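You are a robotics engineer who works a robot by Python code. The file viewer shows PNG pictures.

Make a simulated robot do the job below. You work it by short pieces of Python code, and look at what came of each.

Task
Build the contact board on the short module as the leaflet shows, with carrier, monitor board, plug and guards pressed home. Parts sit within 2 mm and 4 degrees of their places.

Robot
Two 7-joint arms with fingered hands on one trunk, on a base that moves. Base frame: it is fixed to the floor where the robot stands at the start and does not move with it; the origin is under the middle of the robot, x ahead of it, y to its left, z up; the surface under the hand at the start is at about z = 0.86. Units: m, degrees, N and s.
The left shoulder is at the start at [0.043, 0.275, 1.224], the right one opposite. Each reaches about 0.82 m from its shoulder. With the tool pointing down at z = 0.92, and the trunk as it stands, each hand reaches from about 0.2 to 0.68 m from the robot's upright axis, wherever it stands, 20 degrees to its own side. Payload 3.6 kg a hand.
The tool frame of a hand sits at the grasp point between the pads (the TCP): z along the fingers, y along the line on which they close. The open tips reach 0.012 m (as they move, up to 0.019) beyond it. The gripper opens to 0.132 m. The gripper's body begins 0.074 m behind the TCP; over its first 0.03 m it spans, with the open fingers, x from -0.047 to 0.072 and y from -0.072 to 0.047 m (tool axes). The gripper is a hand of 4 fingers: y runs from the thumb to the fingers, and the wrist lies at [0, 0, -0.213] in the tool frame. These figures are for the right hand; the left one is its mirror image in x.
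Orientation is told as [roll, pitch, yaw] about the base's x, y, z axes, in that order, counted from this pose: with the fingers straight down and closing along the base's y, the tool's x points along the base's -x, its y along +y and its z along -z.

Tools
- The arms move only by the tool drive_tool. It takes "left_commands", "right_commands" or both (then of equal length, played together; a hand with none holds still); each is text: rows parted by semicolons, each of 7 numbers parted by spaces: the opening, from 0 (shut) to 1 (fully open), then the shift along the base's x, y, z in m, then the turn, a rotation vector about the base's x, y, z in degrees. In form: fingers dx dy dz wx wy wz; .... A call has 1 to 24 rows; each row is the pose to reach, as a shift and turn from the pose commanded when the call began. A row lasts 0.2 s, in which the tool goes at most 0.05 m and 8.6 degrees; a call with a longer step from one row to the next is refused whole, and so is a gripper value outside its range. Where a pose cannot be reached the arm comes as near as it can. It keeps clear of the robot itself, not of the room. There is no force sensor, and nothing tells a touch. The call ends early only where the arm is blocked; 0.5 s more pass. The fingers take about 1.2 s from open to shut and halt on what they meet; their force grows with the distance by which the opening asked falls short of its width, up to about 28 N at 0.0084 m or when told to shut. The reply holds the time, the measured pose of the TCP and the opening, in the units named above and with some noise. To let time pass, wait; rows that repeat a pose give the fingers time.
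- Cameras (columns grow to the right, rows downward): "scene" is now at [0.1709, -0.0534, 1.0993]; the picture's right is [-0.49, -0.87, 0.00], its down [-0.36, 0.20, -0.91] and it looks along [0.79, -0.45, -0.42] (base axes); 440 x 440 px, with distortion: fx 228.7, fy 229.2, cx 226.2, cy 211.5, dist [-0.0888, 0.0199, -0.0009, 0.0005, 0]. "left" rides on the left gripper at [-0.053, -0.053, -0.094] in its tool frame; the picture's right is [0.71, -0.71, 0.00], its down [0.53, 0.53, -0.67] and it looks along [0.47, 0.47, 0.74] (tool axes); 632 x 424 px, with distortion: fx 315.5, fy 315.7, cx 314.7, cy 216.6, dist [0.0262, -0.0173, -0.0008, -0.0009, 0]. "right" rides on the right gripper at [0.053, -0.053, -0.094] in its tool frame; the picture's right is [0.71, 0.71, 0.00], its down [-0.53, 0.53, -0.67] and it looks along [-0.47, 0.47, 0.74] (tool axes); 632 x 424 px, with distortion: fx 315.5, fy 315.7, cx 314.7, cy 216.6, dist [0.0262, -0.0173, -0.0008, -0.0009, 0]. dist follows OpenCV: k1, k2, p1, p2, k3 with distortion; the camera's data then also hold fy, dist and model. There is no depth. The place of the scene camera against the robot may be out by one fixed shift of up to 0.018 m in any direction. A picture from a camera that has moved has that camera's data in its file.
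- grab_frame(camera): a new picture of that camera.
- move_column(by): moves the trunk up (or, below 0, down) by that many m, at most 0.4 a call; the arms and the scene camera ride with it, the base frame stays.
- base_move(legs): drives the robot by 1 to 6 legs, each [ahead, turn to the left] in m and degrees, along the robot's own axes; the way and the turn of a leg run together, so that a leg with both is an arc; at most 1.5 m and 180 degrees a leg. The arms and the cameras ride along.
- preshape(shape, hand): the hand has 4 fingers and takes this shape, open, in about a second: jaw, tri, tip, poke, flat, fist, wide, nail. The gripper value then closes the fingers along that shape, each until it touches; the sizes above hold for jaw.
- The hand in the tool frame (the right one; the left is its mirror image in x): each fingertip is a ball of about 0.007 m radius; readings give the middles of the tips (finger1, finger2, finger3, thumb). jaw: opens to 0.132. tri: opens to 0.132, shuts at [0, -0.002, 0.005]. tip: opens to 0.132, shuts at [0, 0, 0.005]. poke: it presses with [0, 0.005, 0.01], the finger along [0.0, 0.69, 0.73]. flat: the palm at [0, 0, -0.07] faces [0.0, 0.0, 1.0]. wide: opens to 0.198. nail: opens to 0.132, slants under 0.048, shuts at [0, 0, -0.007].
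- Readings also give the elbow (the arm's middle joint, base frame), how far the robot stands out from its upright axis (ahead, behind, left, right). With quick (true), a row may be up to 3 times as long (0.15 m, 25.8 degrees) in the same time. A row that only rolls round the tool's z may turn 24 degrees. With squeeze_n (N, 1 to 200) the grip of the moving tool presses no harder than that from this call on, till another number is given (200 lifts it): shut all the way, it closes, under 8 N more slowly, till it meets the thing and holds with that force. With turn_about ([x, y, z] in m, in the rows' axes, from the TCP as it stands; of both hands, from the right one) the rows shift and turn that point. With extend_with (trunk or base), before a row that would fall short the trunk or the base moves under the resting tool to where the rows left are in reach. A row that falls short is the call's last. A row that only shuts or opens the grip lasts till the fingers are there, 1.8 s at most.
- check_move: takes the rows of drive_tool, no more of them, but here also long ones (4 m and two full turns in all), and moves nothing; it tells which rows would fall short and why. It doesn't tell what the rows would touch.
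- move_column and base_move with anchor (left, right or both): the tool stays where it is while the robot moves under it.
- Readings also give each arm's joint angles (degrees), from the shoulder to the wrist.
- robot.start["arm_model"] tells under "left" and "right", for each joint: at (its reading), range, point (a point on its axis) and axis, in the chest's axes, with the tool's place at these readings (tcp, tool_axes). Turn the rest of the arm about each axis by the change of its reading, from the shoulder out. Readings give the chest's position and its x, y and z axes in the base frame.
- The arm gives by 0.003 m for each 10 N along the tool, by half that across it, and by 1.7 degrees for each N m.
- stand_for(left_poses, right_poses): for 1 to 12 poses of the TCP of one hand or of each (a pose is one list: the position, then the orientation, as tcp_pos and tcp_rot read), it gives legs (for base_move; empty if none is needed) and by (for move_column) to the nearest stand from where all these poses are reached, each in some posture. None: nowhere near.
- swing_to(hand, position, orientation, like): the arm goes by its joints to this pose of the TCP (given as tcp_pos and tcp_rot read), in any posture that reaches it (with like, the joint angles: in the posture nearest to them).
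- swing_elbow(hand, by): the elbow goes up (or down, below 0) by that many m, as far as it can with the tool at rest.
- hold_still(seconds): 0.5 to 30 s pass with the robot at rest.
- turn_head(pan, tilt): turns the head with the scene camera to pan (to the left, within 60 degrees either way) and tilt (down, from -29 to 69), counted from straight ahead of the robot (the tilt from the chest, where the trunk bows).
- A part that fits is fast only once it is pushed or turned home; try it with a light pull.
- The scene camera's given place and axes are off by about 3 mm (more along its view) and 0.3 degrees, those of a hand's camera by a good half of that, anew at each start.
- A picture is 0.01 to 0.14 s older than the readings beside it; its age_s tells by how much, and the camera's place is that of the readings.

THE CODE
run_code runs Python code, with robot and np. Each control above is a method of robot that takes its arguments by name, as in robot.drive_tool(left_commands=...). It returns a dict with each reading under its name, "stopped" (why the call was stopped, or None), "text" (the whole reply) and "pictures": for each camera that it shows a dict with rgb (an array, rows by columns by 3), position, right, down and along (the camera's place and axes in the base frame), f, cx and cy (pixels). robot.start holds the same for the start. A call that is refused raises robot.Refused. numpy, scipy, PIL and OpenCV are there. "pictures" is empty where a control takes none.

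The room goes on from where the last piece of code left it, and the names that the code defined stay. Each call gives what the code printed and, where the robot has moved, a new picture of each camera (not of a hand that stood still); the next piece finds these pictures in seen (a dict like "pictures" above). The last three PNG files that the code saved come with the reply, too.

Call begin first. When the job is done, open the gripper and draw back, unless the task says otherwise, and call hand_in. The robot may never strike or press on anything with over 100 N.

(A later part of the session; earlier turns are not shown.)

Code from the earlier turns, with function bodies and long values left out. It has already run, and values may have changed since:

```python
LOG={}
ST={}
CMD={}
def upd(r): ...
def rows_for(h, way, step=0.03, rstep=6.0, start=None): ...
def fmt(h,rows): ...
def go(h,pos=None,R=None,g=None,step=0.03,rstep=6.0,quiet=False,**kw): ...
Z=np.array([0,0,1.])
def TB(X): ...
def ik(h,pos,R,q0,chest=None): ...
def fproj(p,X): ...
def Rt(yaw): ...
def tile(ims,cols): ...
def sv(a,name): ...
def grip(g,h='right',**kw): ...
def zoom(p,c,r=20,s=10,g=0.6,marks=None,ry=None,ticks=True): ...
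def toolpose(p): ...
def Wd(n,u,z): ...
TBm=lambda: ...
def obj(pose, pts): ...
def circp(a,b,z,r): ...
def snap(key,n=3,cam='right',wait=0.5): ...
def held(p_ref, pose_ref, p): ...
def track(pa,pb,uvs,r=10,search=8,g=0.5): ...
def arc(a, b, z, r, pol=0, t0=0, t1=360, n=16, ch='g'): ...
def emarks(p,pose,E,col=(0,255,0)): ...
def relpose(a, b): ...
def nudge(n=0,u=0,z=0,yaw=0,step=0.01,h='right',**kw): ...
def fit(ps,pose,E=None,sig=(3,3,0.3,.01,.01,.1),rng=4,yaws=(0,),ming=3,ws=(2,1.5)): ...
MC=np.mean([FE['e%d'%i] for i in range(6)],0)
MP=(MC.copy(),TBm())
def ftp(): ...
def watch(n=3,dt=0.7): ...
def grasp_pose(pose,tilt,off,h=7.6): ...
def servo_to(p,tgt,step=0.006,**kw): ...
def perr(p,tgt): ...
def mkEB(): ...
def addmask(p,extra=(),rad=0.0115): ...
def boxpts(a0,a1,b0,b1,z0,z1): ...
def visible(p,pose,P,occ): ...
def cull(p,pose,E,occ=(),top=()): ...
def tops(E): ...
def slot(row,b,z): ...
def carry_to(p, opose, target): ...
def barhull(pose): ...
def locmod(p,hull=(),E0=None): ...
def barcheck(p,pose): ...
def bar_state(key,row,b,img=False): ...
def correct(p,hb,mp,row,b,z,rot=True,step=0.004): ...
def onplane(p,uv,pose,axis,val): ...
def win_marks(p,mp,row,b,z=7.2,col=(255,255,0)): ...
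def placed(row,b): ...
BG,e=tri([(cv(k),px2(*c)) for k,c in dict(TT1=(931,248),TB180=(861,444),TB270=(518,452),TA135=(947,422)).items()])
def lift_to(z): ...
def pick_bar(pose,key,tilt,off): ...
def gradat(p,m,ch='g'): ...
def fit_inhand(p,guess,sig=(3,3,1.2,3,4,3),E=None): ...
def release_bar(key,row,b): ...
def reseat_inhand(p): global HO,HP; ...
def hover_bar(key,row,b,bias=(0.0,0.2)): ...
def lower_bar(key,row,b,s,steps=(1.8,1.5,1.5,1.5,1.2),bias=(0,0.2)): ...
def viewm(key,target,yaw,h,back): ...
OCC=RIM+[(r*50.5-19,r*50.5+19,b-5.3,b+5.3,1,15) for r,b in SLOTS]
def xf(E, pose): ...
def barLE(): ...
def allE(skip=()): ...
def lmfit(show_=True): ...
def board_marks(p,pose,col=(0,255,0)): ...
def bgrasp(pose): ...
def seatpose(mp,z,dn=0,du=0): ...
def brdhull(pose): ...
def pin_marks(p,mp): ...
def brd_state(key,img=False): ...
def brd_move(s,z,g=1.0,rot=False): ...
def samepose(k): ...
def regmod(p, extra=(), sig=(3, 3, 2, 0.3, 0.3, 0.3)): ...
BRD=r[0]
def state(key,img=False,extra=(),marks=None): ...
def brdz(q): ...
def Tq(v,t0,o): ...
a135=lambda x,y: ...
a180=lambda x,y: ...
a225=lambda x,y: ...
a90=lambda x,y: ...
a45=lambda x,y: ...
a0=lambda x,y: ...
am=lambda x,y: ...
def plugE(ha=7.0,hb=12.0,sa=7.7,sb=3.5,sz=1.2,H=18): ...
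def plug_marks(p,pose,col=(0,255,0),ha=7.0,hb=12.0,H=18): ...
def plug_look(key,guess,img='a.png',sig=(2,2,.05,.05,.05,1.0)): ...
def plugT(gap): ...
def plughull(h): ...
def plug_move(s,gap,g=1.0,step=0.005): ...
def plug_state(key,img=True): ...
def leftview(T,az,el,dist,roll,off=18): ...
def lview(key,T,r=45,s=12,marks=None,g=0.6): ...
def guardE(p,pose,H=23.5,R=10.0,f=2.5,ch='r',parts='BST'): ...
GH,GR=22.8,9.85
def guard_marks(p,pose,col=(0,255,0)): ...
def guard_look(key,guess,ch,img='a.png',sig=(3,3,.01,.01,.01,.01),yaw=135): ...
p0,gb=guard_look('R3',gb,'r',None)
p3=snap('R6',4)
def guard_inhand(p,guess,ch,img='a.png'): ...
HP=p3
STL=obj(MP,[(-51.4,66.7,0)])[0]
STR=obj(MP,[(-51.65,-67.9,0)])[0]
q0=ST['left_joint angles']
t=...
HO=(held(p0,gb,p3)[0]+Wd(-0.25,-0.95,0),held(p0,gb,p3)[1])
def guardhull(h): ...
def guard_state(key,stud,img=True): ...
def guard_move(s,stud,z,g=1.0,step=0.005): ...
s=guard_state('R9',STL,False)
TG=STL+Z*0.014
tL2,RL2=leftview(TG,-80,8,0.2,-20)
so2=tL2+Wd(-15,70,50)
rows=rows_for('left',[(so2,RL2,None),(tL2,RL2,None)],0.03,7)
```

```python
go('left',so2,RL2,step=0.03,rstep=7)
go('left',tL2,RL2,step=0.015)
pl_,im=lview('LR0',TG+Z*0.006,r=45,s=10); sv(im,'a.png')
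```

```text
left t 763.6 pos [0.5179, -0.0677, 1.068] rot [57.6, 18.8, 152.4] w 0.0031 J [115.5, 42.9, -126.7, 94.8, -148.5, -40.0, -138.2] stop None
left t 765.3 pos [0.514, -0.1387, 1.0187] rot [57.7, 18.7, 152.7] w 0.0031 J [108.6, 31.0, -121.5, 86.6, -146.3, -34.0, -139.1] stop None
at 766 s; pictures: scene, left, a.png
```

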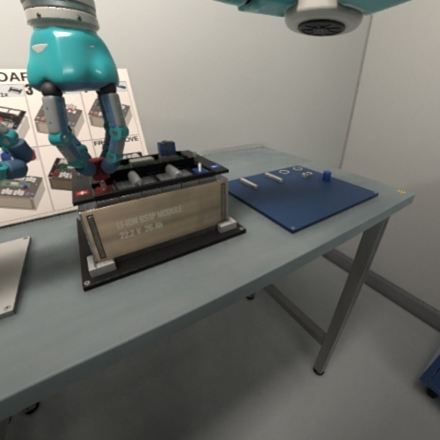

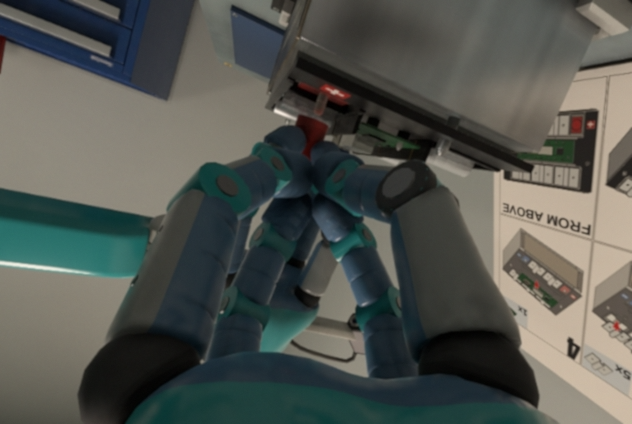

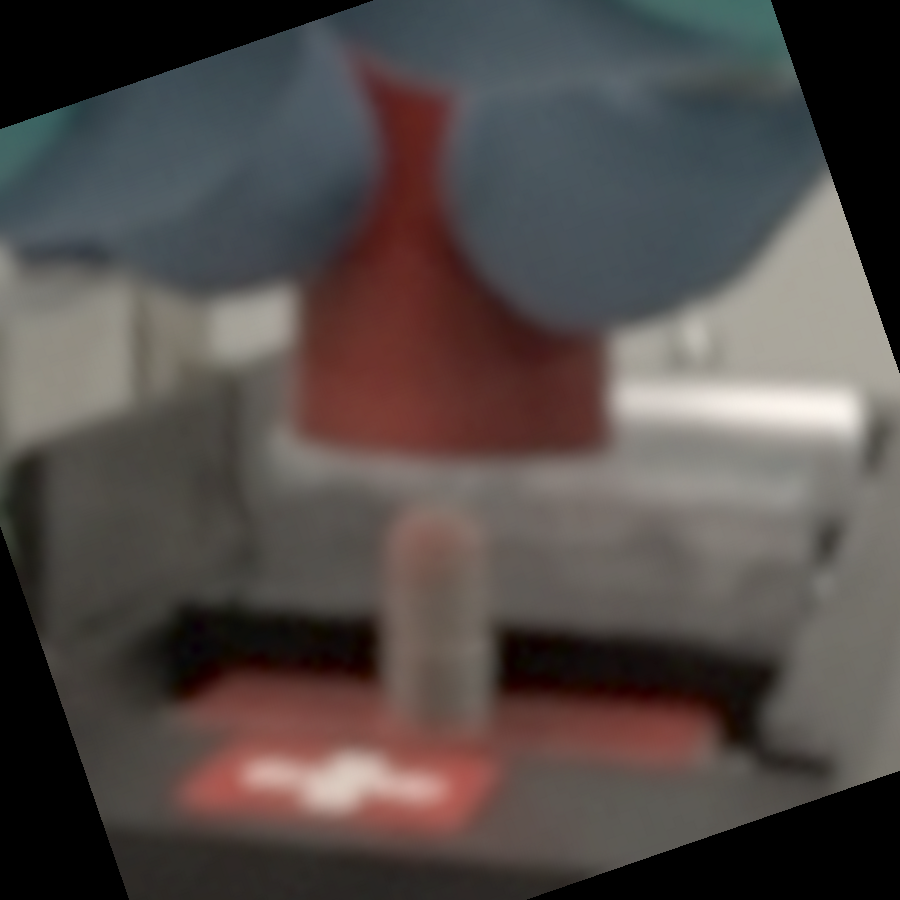

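```python
nudge(0.9,-0.3,-2,step=0.003); s=guard_state('R10',STL,False)
pl_,im=lview('LR1',TG+Z*0.004,r=32,s=10)
sv(tile([im,zoom(s[0],(320,160),32,10,0.6,guard_marks(s[0],s[1]))],2),'a.png')
```

```text
R10 guard-stud [ 0.5  -0.32 18.81  0.28  0.49] reg [ 0.4  0.1 -1.6] 28 0.14 cmdz 37.3 slip [[-3.4, -1.0], [0.6, -0.8], [-0.0, -0.5]]
at 768 s; pictures: scene, a.png
```

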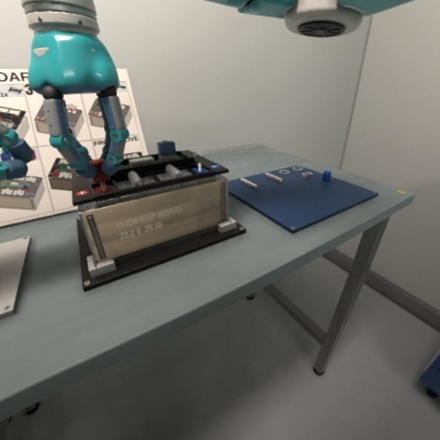

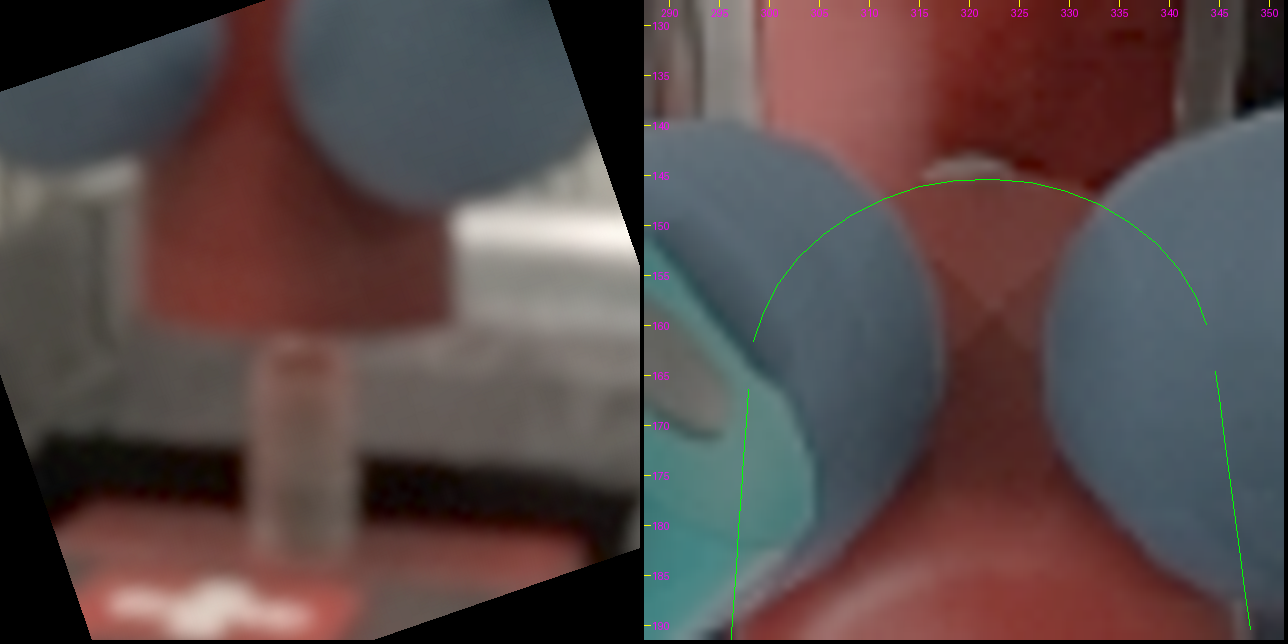

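```python
ims=[]
for i,d in enumerate(((-0.2,0.3,-2),(0,0,-2.5),(0,0,-2.5))):
    nudge(*d,step=0.003); s=guard_state('R11_%d'%i,STL,False)
    ims.append(lview('LR2_%d'%i,TG,r=36,s=6)[1])
sv(tile(ims,3),'a.png')
```

```text
R11_0 guard-stud [ 1.42  0.17 16.05  0.43  0.38] reg [-0.4  1.  -0.8] 30 0.09 cmdz 35.3 slip [[-2.3, -1.0], [0.7, -0.7], [-0.3, -0.3]]
R11_1 guard-stud [ 1.89  0.08 13.91  0.4   0.38] reg [-0.4  1.4 -0.3] 25 0.18 cmdz 32.8 slip [[-2.0, -0.4], [0.7, -0.4], [0.3, -0.4]]
R11_2 guard-stud [ 0.16  0.12 11.05  0.26  0.4 ] reg [-0.2  0.7 -0.2] 26 0.18 cmdz 30.3 slip [[-2.0, -0.4], [0.8, -0.4], [-0.0, -0.1]]
at 773 s; pictures: scene, right, a.png
```

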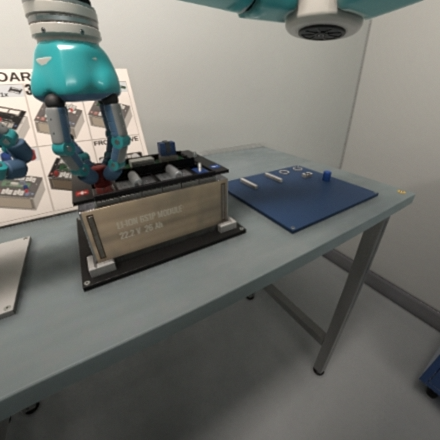

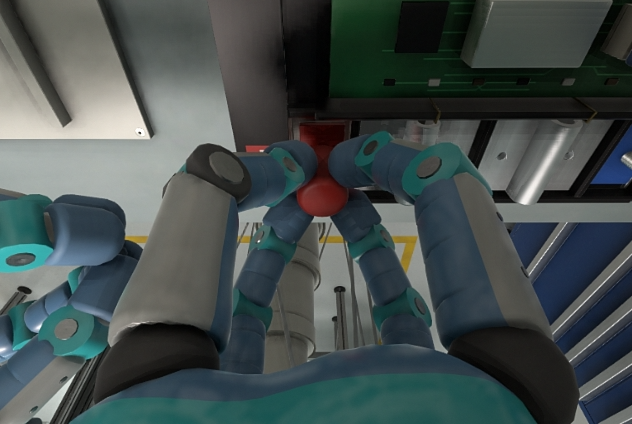

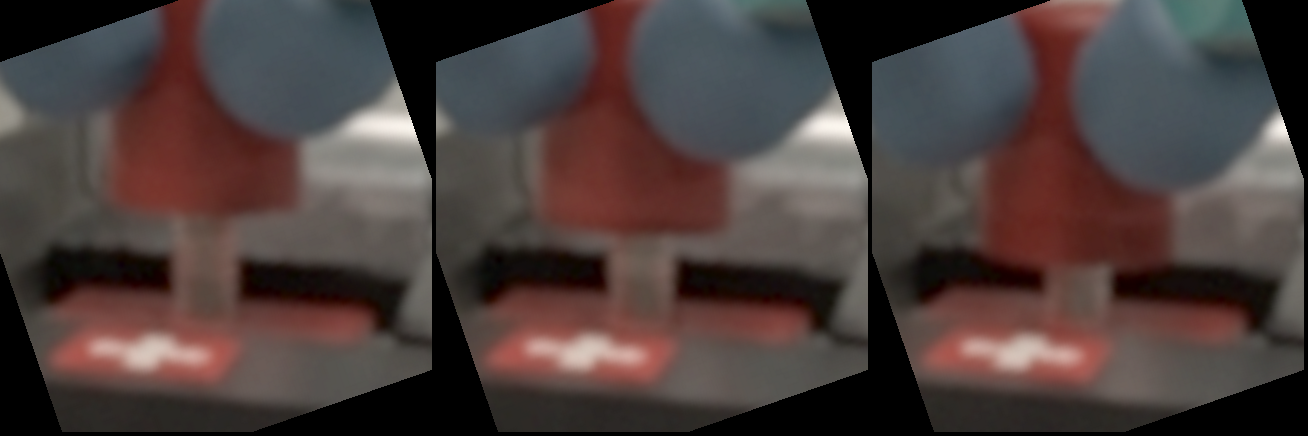

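```python
ims=[]
for i,d in enumerate(((0,0,-3),(0,0,-3),(0,0,-2.5))):
    nudge(*d,step=0.003); s=guard_state('R12_%d'%i,STL,False)
    ims.append(lview('LR3_%d'%i,TG,r=36,s=6)[1])
sv(tile(ims,3),'a.png'); ftp()
```

```text
R12_0 guard-stud [-0.23  0.14  7.78  0.26  0.52] reg [ 0.3  1.1 -1.1] 21 0.15 cmdz 27.3 slip [[-2.0, -0.5], [0.6, -0.8], [-0.0, -0.7]]
R12_1 guard-stud [0.02 0.84 5.44 0.35 0.48] reg [ 0.9  0.9 -0.2] 18 0.1 cmdz 24.3 slip [[-1.9, -0.5], [0.5, -0.9], [-0.7, 0.1]]
R12_2 guard-stud [0.62 1.18 4.84 0.43 0.41] reg [ 0.5  1.  -0.7] 18 0.15 cmdz 21.8 slip [[-0.8, 0.2], [0.8, -0.3], [0.3, 0.0]]
777.8 0.0117 [[13.2, 0.1, 3.6], [0.7, 12.7, 5.8], [-12.3, 0.1, 5.6], [-0.3, -12.1, 4.6]]
at 778 s; pictures: scene, right, a.png
```

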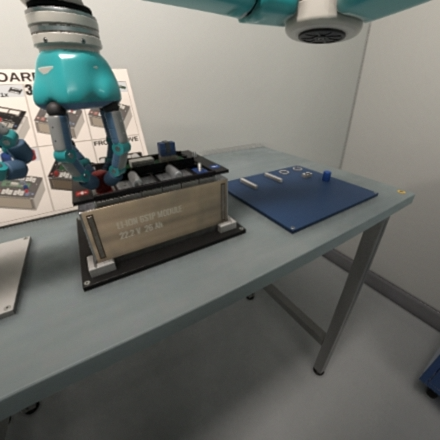

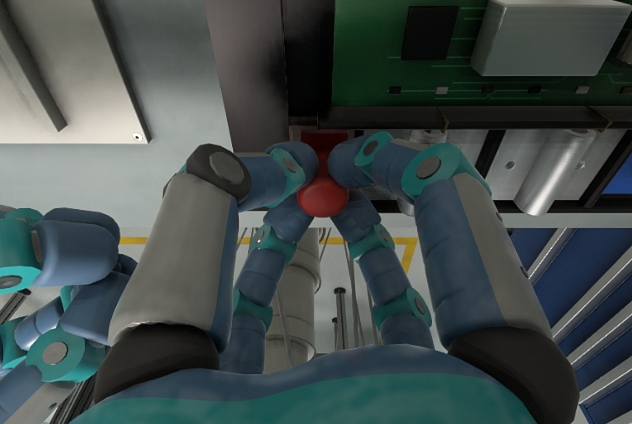

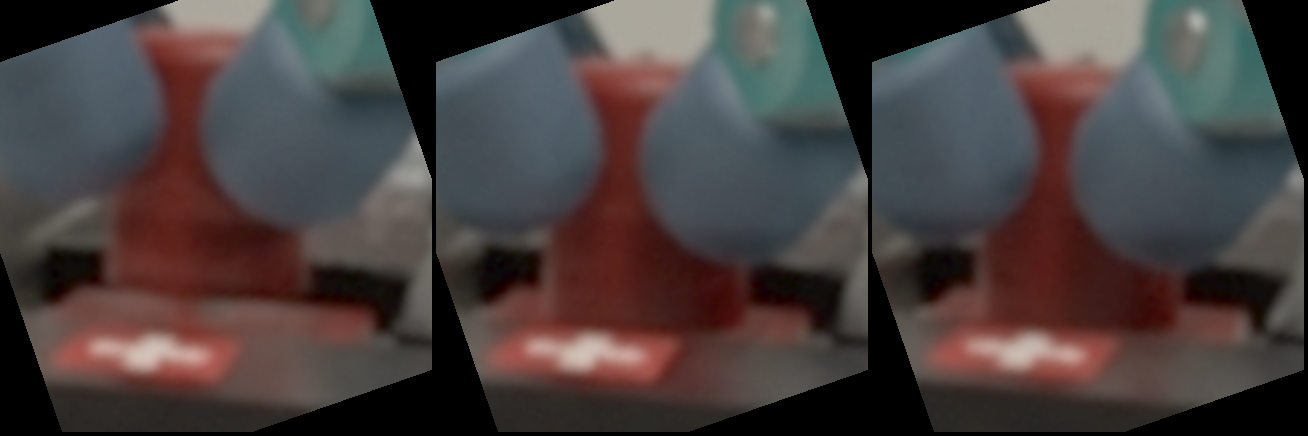

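```python
grip(0.0,squeeze_n=200)
ims=[]
for i,d in enumerate(((0,0,-2.5),(0,0,-2.5),(0,0,-3))):
    nudge(*d,step=0.003); s=guard_state('R13_%d'%i,STL,False)
    ims.append(lview('LR4_%d'%i,TG,r=36,s=6)[1]); ftp()
sv(tile(ims,3),'a.png')
c=fproj(LOG['LR3_1'],STL+Z*0.027)[0]
for k in ('LR3_0','LR3_2','LR4_0','LR4_1','LR4_2'): print(k,track(LOG['LR3_1'],LOG[k],[c,fproj(LOG['LR3_1'],obj(MP,[(-50.8,91.4,5)]))[0]],r=5,search=7).round(2).tolist())
```

```text
grip 0.0 t 778.5 w 0.0123 [[0.0123, 0.0002, 0.0036], [-0.0003, 0.0129, 0.005], [-0.0123, 0.0001, 0.0056], [-0.0003, -0.0121, 0.0046]]
R13_0 guard-stud [0.37 1.15 4.64 0.52 0.28] reg [ 0.3  0.8 -0.6] 23 0.14 cmdz 19.3 slip [[-1.0, 0.7], [1.0, 0.4], [0.7, 0.2]]
780.3 0.0122 [[12.3, 0.2, 3.6], [-0.3, 12.9, 5.0], [-12.3, 0.1, 5.6], [-0.3, -12.1, 4.6]]
R13_1 guard-stud [0.27 0.1  4.   0.44 0.12] reg [0.1 1.  1. ] 26 0.19 cmdz 16.8 slip [[-0.7, 0.9], [1.1, 0.5], [0.8, 0.5]]
782.0 0.0123 [[12.3, 0.2, 3.6], [-0.3, 12.9, 5.0], [-12.3, 0.1, 5.6], [-0.3, -12.1, 4.6]]
R13_2 guard-stud [ 0.76  0.63  4.31  0.51 -0.01] reg [-0.4  0.4  0.5] 22 0.22 cmdz 13.8 slip [[-0.5, 1.2], [1.2, 1.2], [0.9, 0.8]]
783.7 0.0123 [[12.3, 0.2, 3.6], [-0.3, 12.9, 5.0], [-12.3, 0.1, 5.6], [-0.3, -12.1, 4.6]]
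LR3_0 [[-1.31, 5.06, 0.99], [0.08, -0.06, 1.0]]
LR3_2 [[1.53, 0.68, 0.99], [0.57, 0.96, 0.99]]
LR4_0 [[1.59, 0.68, 0.99], [0.67, 0.96, 1.0]]
LR4_1 [[1.81, 0.76, 0.99], [1.01, 0.76, 1.0]]
LR4_2 [[2.51, 0.56, 0.99], [2.03, 0.72, 1.0]]
at 784 s; pictures: scene, a.png
```

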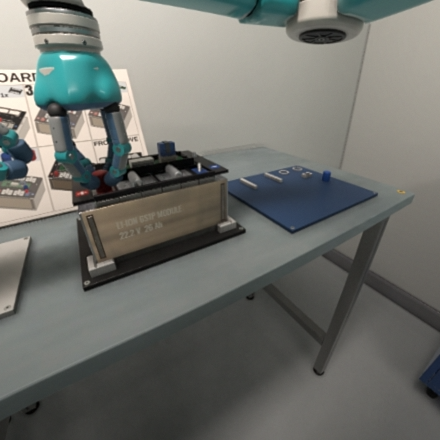

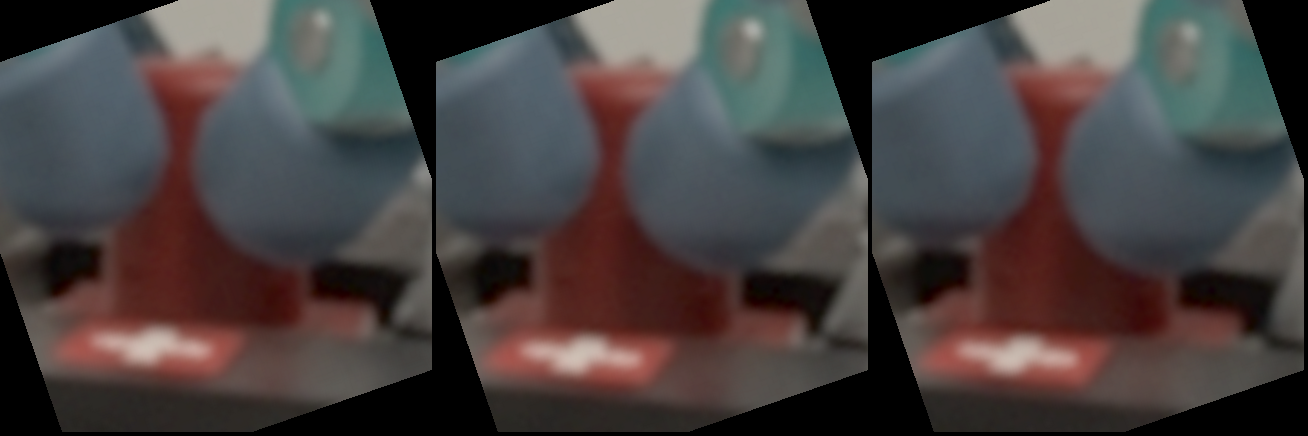

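```python
ims=[]
for i,d in enumerate(((0,0,10),(0,0,2),(0,0,1.5))):
    nudge(*d,step=0.004); s=guard_state('R14_%d'%i,STL,False)
    ims.append(lview('LR5_%d'%i,TG,r=36,s=6)[1]); ftp()
sv(tile(ims,3),'a.png')
for k in ('LR5_0','LR5_1','LR5_2'): print(k,track(LOG['LR3_1'],LOG[k],[c,fproj(LOG['LR3_1'],obj(MP,[(-50.8,91.4,5)]))[0]],r=5,search=7).round(2).tolist())
```

```text
R14_0 guard-stud [0.41 0.29 4.68 0.3  0.41] reg [-0.1  0.1 -1.5] 22 0.35 cmdz 23.8 slip [[-1.3, 0.2], [0.8, -0.3], [0.5, -0.8]]
785.8 0.0122 [[12.3, 0.2, 3.6], [-0.3, 12.9, 5.0], [-12.3, 0.1, 5.6], [-0.3, -12.1, 4.6]]
R14_1 guard-stud [ 0.09 -0.07  4.3   0.15  0.46] reg [ 0.5  0.8 -0.9] 17 0.11 cmdz 25.8 slip [[-1.1, -0.4], [1.0, -0.5], [0.7, -1.5]]
787.5 0.0122 [[12.3, 0.2, 3.6], [-0.3, 12.9, 5.0], [-12.3, 0.1, 5.6], [-0.3, -12.1, 4.6]]
R14_2 guard-stud [-0.2  -0.23  8.87  0.26  0.26] reg [-0.1  0.6 -0.3] 23 0.17 cmdz 27.3 slip [[-1.1, -0.4], [0.8, -0.7], [0.4, -1.1]]
789.4 0.0117 [[12.3, 0.2, 3.6], [-0.3, 12.9, 5.0], [-12.3, 0.1, 5.6], [-0.3, -12.1, 4.6]]
LR5_0 [[1.17, -0.04, 0.99], [0.02, -0.27, 1.0]]
LR5_1 [[0.46, 0.14, 0.99], [-0.96, -0.23, 1.0]]
LR5_2 [[-2.16, 6.76, 0.98], [-0.12, 0.06, 1.0]]
at 789 s; pictures: scene, right, a.png
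```

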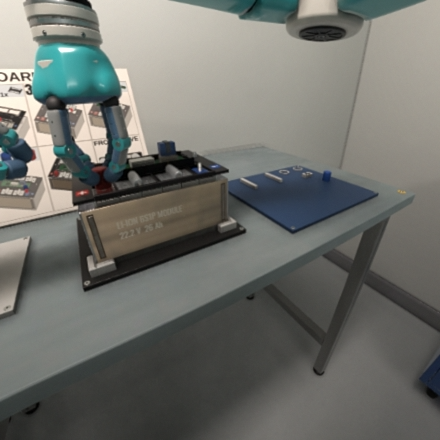

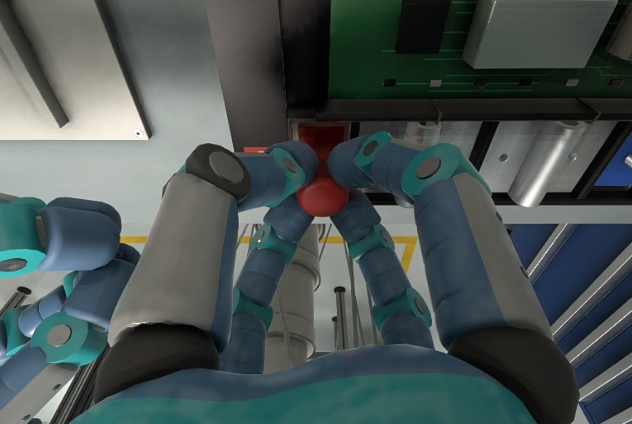

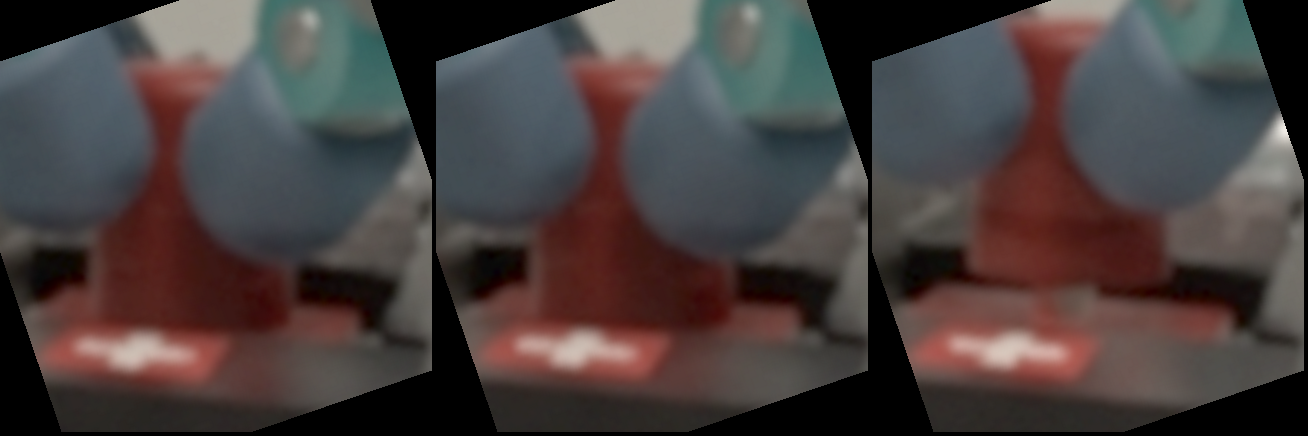

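```python
ims=[]
lab=fproj(LOG['LR3_1'],obj(MP,[(-50.8,91.4,5)]))[0]
def rel(k):
    t=track(LOG['LR3_1'],LOG[k],[c,lab],r=5,search=7); print('   ',k,'top vs label px',(t[0,:2]-t[1,:2]).round(2))
for i,d in enumerate(((0,0,-6),(0,0,-7.3),(0,0,9),(0,0,1.8))):
    nudge(*d,step=0.003); s=guard_state('R15_%d'%i,STL,False)
    ims.append(lview('LR6_%d'%i,TG,r=36,s=4)[1]); rel('LR6_%d'%i)
sv(tile(ims,4),'a.png')
```

```text
R15_0 guard-stud [-0.09  0.37  4.47  0.34  0.37] reg [-0.7  0.6 -0.5] 21 0.21 cmdz 21.3 slip [[-0.9, 0.0], [1.0, -0.1], [0.5, -0.7]]
    LR6_0 top vs label px [ 0.72 -0.43]
R15_1 guard-stud [ 0.6   0.31  3.96  0.43 -0.02] reg [-0.2  1.4  0.4] 23 0.25 cmdz 14.0 slip [[-0.7, 1.3], [1.2, 1.3], [0.8, 0.8]]
    LR6_1 top vs label px [ 0.61 -0.05]
R15_2 guard-stud [0.5  0.39 4.62 0.27 0.45] reg [ 0.6  0.1 -0.9] 18 0.11 cmdz 23.0 slip [[-1.1, 0.2], [1.0, -0.0], [0.5, -0.4]]
    LR6_2 top vs label px [1.03 0.19]
R15_3 guard-stud [0.33 0.37 4.89 0.25 0.48] reg [ 0.7  0.1 -0.8] 18 0.11 cmdz 24.8 slip [[-1.1, -0.4], [1.0, -0.6], [0.6, -1.2]]
    LR6_3 top vs label px [1.31 0.27]
at 797 s; pictures: scene, right, a.png
```

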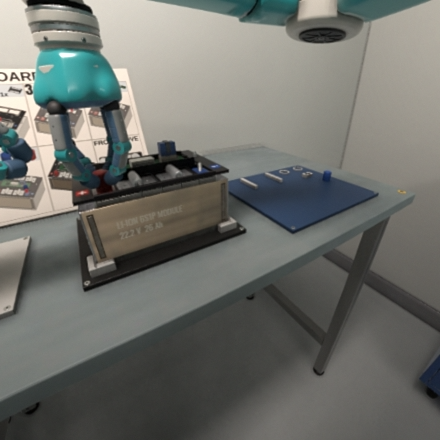

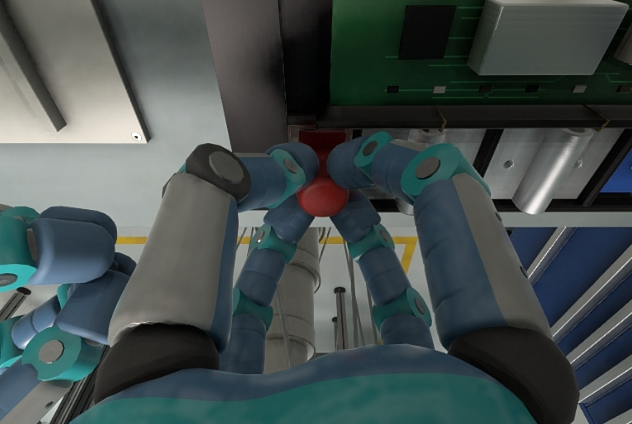

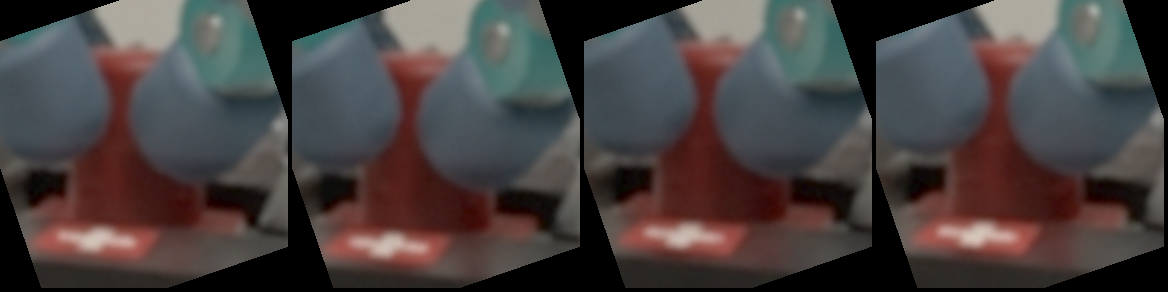

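```python
nudge(0,0,-9.5,step=0.003); upd(robot.hold_still(seconds=0.6))
nudge(0,0,6.5,step=0.003)
grip(0.2); watch(1)
a=lview('LR7',TG,r=36,s=8)[1]
nudge(0,0,25,step=0.006)
b=lview('LR8',TG,r=36,s=8)[1]; sv(tile([a,b],2),'a.png')
lift_to(1.055)
```

```text
grip 0.2 t 800.7 w 0.0273 [[0.0203, 0.0, 0.0051], [-0.0002, 0.0199, 0.0051], [-0.0202, -0.0003, 0.005], [-0.0004, -0.0193, 0.005]]
801.4 0.0271 [[20.3, 0.0, 5.1], [-0.2, 19.9, 5.1], [-20.2, -0.3, 5.0], [-0.4, -19.3, 5.0]]
at 805 s; pictures: scene, right, a.png
```

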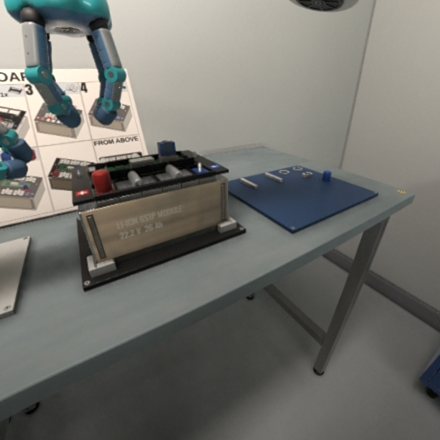

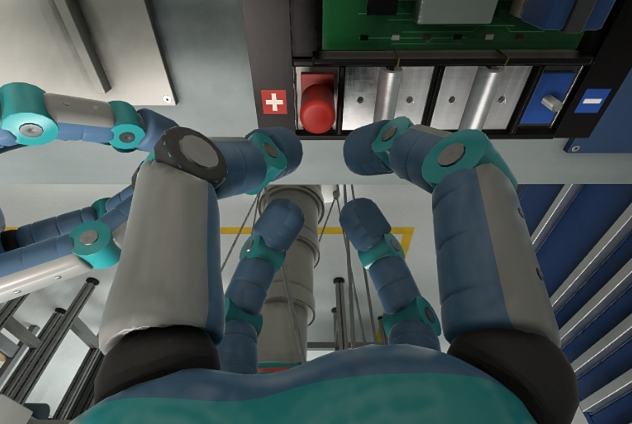

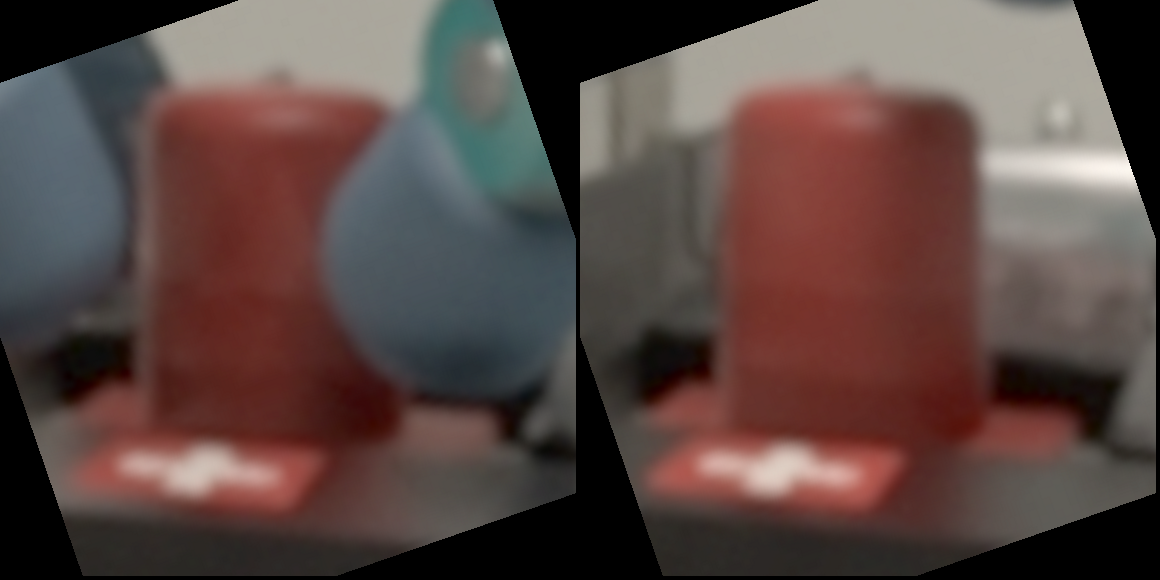

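```python
go('left',so2,RL2,step=0.02,quiet=True)
grip(0.27)
gb=(BG*[1,1,0]+Z*0.8688,TBm())
go('right',gb[0]*[1,1,0]+Z*1.055,Rt(135),step=0.035,quiet=True)
go('right',gb[0]+Z*0.045,Rt(135),step=0.025,quiet=True)
p,gb=guard_look('U0',gb,'b')
```

```text
grip 0.27 t 806.9 w 0.0354 [[0.0241, 0.0005, 0.0049], [-0.0001, 0.0243, 0.0049], [-0.0238, -0.0003, 0.0046], [0.0001, -0.0252, 0.0051]]
U0 fit [-1.09 -0.15 -0.  ] 45 0.19 tool-guard [-1.59  1.04 44.88] [ 0.14  0.18 -0.03]
at 813 s; pictures: scene, right, left, a.png
```

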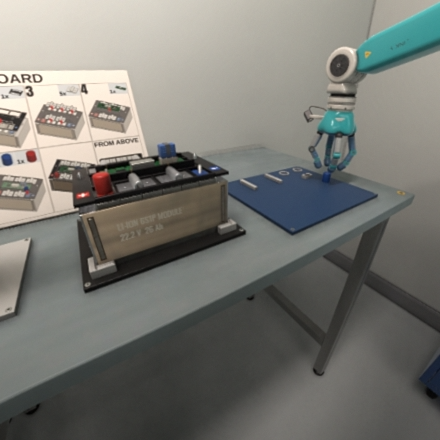

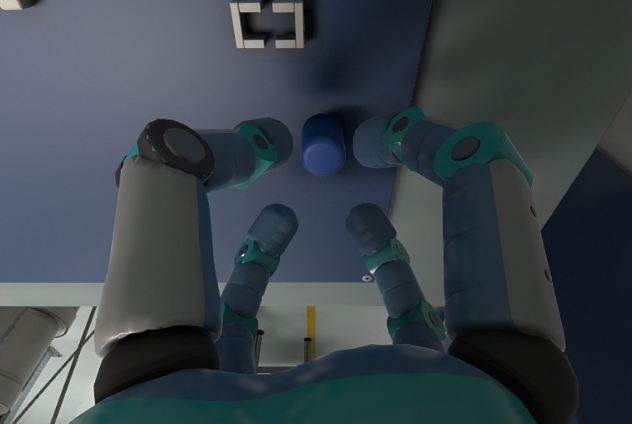

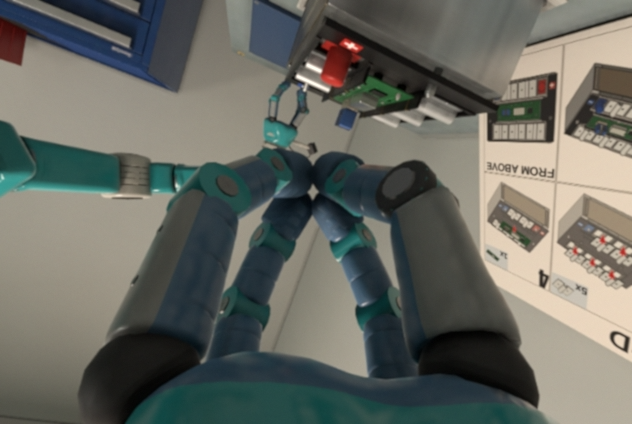

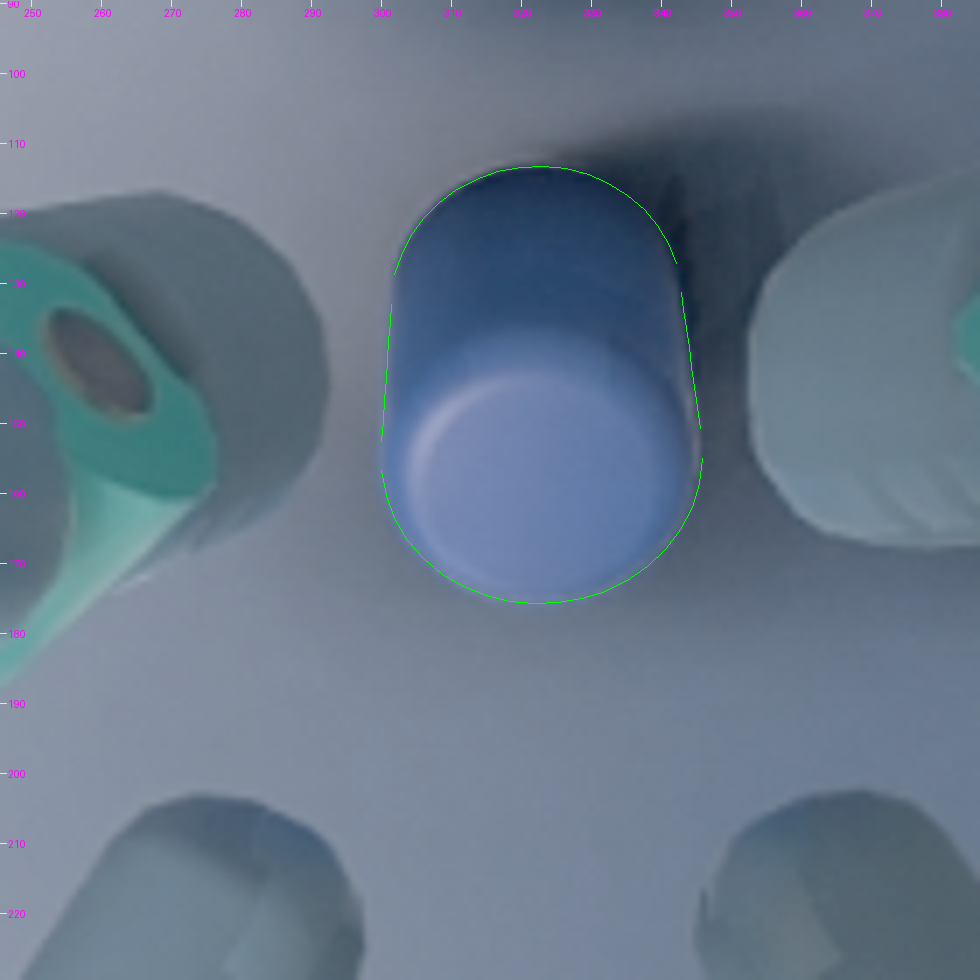

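```python
servo_to(p,(gb[0]+Wd(0.4,0.4,28),Rt(135))); p,gb=guard_look('U1',gb,'b',None)
servo_to(p,(gb[0]+Wd(0.5,0.4,20.2),Rt(135))); p0,gb=guard_look('U2',gb,'b')
```

```text
U1 fit [ 0.68 -1.74 -0.  ] 51 0.49 tool-guard [ 0.46  1.44 28.29] [-0.2  -0.11  0.07]
U2 fit [ 1.8 -0.7 -0. ] 41 0.34 tool-guard [ 0.49  0.09 18.96] [-0.18 -0.14  0.08]
at 816 s; pictures: scene, right, a.png
```

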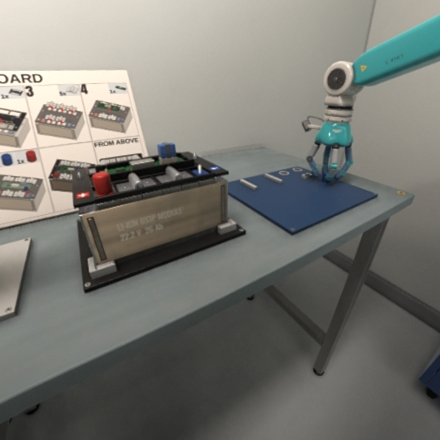

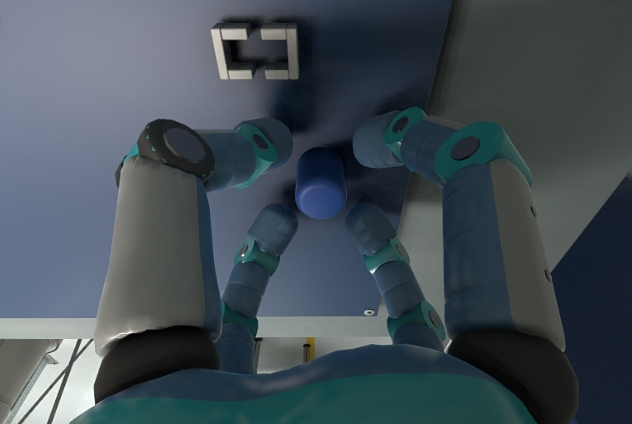

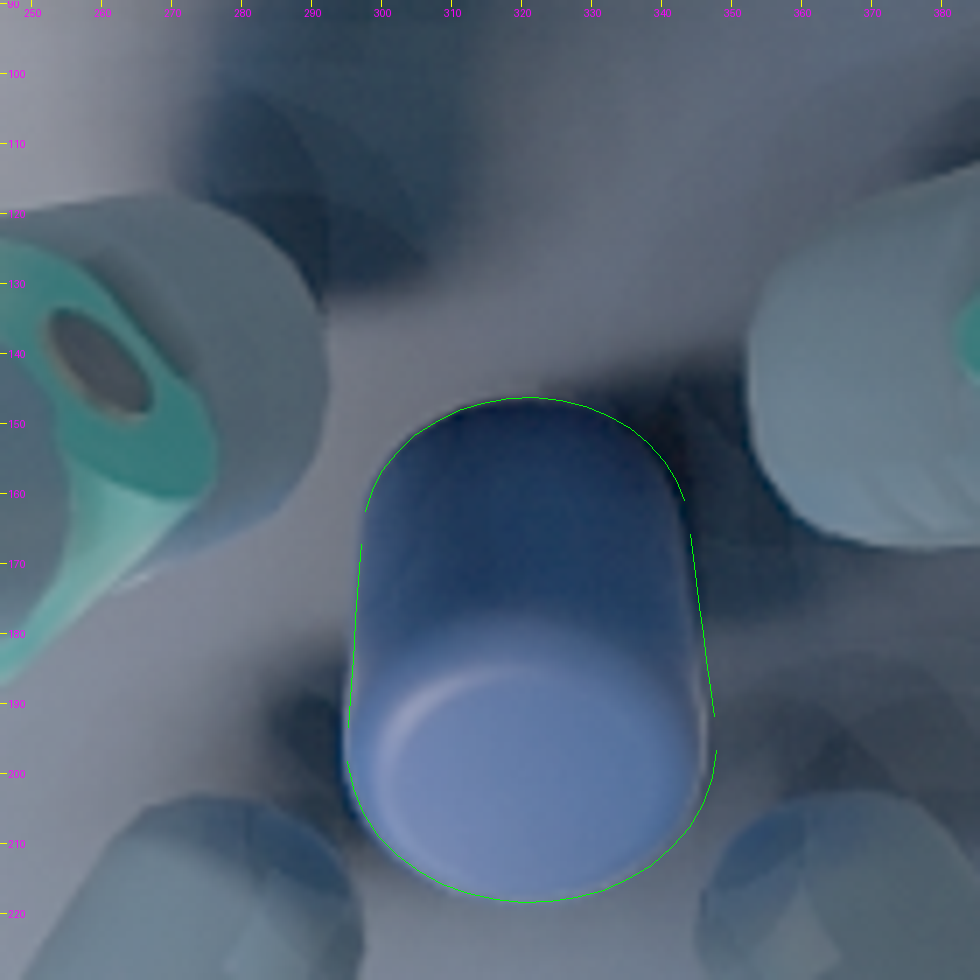

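```python
nudge(0,0.4,0.5); p0,gb=guard_look('U3',gb,'b',None)
grip(0.0,squeeze_n=5); watch(2)
p1=snap('U4',2)
grip(0.0,squeeze_n=20); watch(1)
nudge(0,0,12,step=0.004); p3=snap('U6',4); ftp()
sv(tile([zoom(q,(320,175),42,5,0.55,guard_marks(q,held(p0,gb,q)),ry=55) for q in (p0,p1,p3)],3),'b.png')
h=guard_inhand(p3,held(p0,gb,p3),'b')
t,R=toolpose(p3); print((TB(h[0]-t)*1e3).round(2))
```

```text
U3 fit [-2.    1.67 -0.  ] 44 0.35 tool-guard [ 1.76  0.36 20.98] [-0.22 -0.11  0.05]
grip 0.0 t 818.0 w 0.0149 [[0.0132, 0.0005, 0.0056], [0.0002, 0.014, 0.0066], [-0.0147, -0.0003, 0.0047], [0.0005, -0.0137, 0.0055]]
818.7 0.0148 [[13.2, 0.5, 5.6], [0.2, 14.0, 6.6], [-14.7, -0.3, 4.7], [0.5, -13.7, 5.5]]
819.4 0.0148 [[13.2, 0.5, 5.6], [0.2, 14.0, 6.6], [-14.7, -0.3, 4.7], [0.5, -13.7, 5.5]]
grip 0.0 t 820.6 w 0.0142 [[0.0122, -0.0006, 0.0042], [-0.0007, 0.0129, 0.0051], [-0.0147, -0.0007, 0.0041], [-0.0004, -0.0132, 0.0044]]
821.3 0.0142 [[12.2, -0.6, 4.2], [-0.7, 12.9, 5.1], [-14.7, -0.7, 4.1], [-0.4, -13.2, 4.4]]
822.8 0.0142 [[12.2, -0.6, 4.2], [-0.7, 12.9, 5.1], [-14.7, -0.7, 4.1], [-0.4, -13.2, 4.4]]
inhand [ 0.87  0.56  0.11 -1.21 -2.39 -0.  ] 27 0.14 {0: (0.03, 8), 1: (0.04, 19)}
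[ -1.06   0.32 -20.85]
at 823 s; pictures: scene, right, b.png, a.png
```

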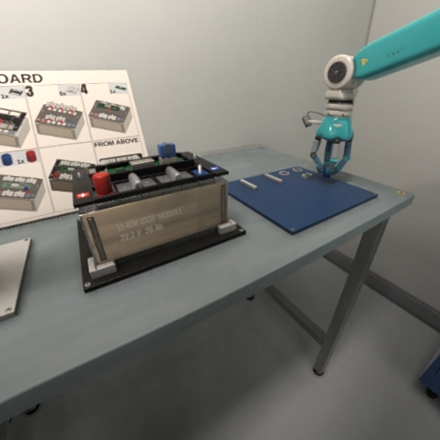

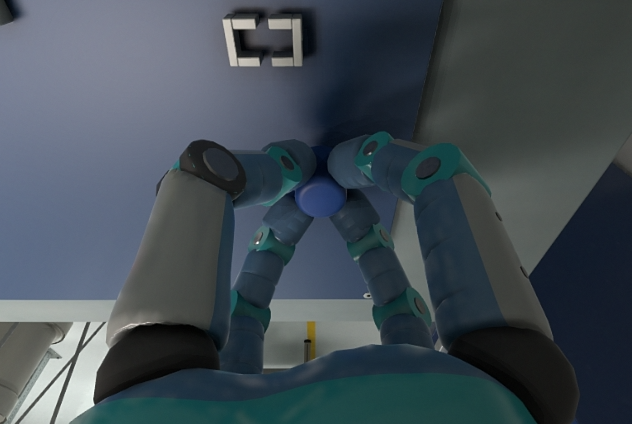

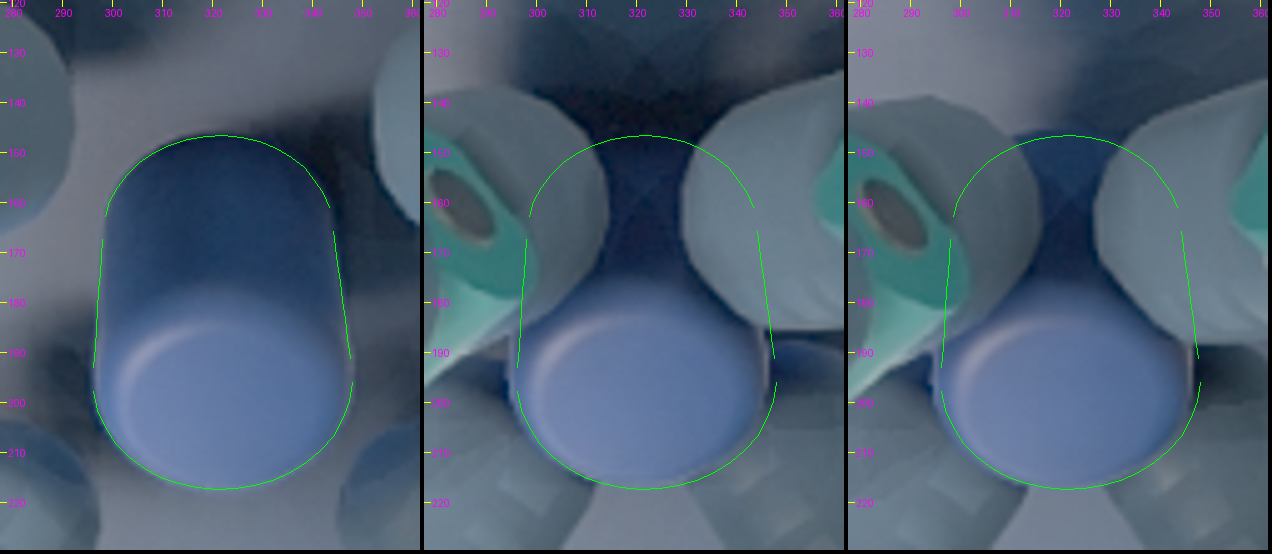

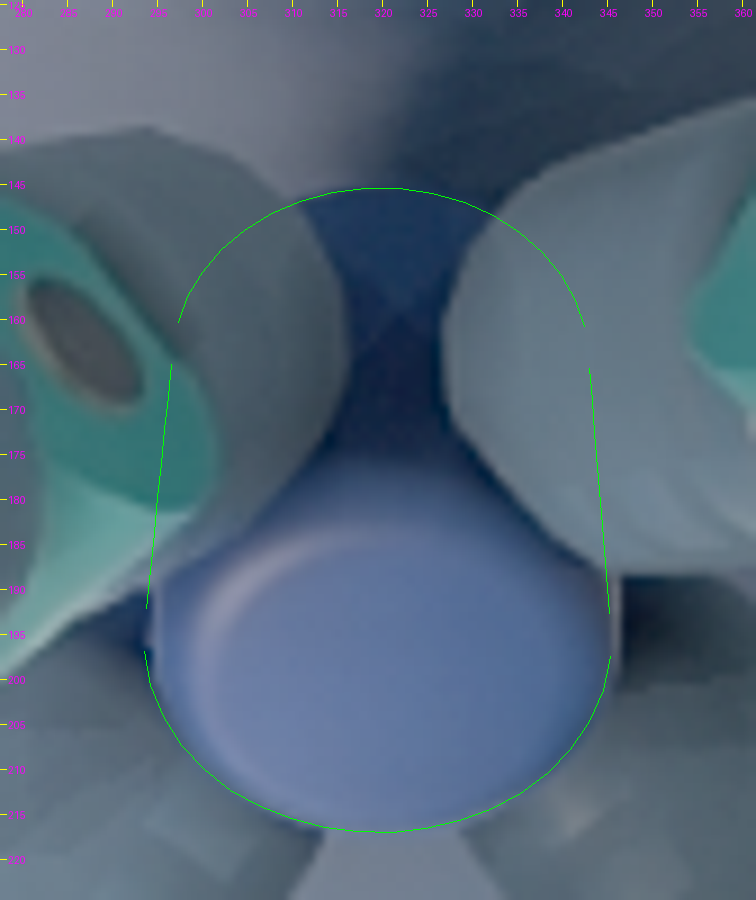

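```python
h=held(HP,HO,p3); HO=(h[0]+Wd(0,0.55,0),h[1]); HP=p3
lift_to(1.065)
go('right',STR*[1,1,0]+Z*1.065,Rt(135),step=0.03,quiet=True)
go('right',STR+Z*0.052+Wd(1.5,0,0),Rt(135),step=0.012,quiet=True)
s=guard_state('U7',STR)
TG=STR+Z*0.014
tL3,RL3=leftview(TG,-58,8,0.22,-20); print(TB(tL3-MC)*1e3)
so3=tL3+Wd(-35,70,50)
rows=rows_for('left',[(so3,RL3,None),(tL3,RL3,None)],0.03,7); print(len(rows))
print(robot.check_move(left_commands=fmt('left',rows[:24]))['text'][:600])
```

```text
U7 guard-stud [ 0.97  1.34 31.49  0.29  0.53] reg [-0.4 -0.1  1.2] 56 0.29 cmdz 52.0 slip [[-1.8, -0.0], [0.6, -0.6], [0.0, -0.4]]
[-94.4664  19.5355  58.328 ]
9
every row is in reach
left fingertips at the last pose, as now bent (base frame): [[0.431, -0.251, 1.014], [0.437, -0.257, 1.024], [0.448, -0.252, 1.02], [0.443, -0.248, 1.01]]
at 829 s; pictures: scene, right, a.png
```

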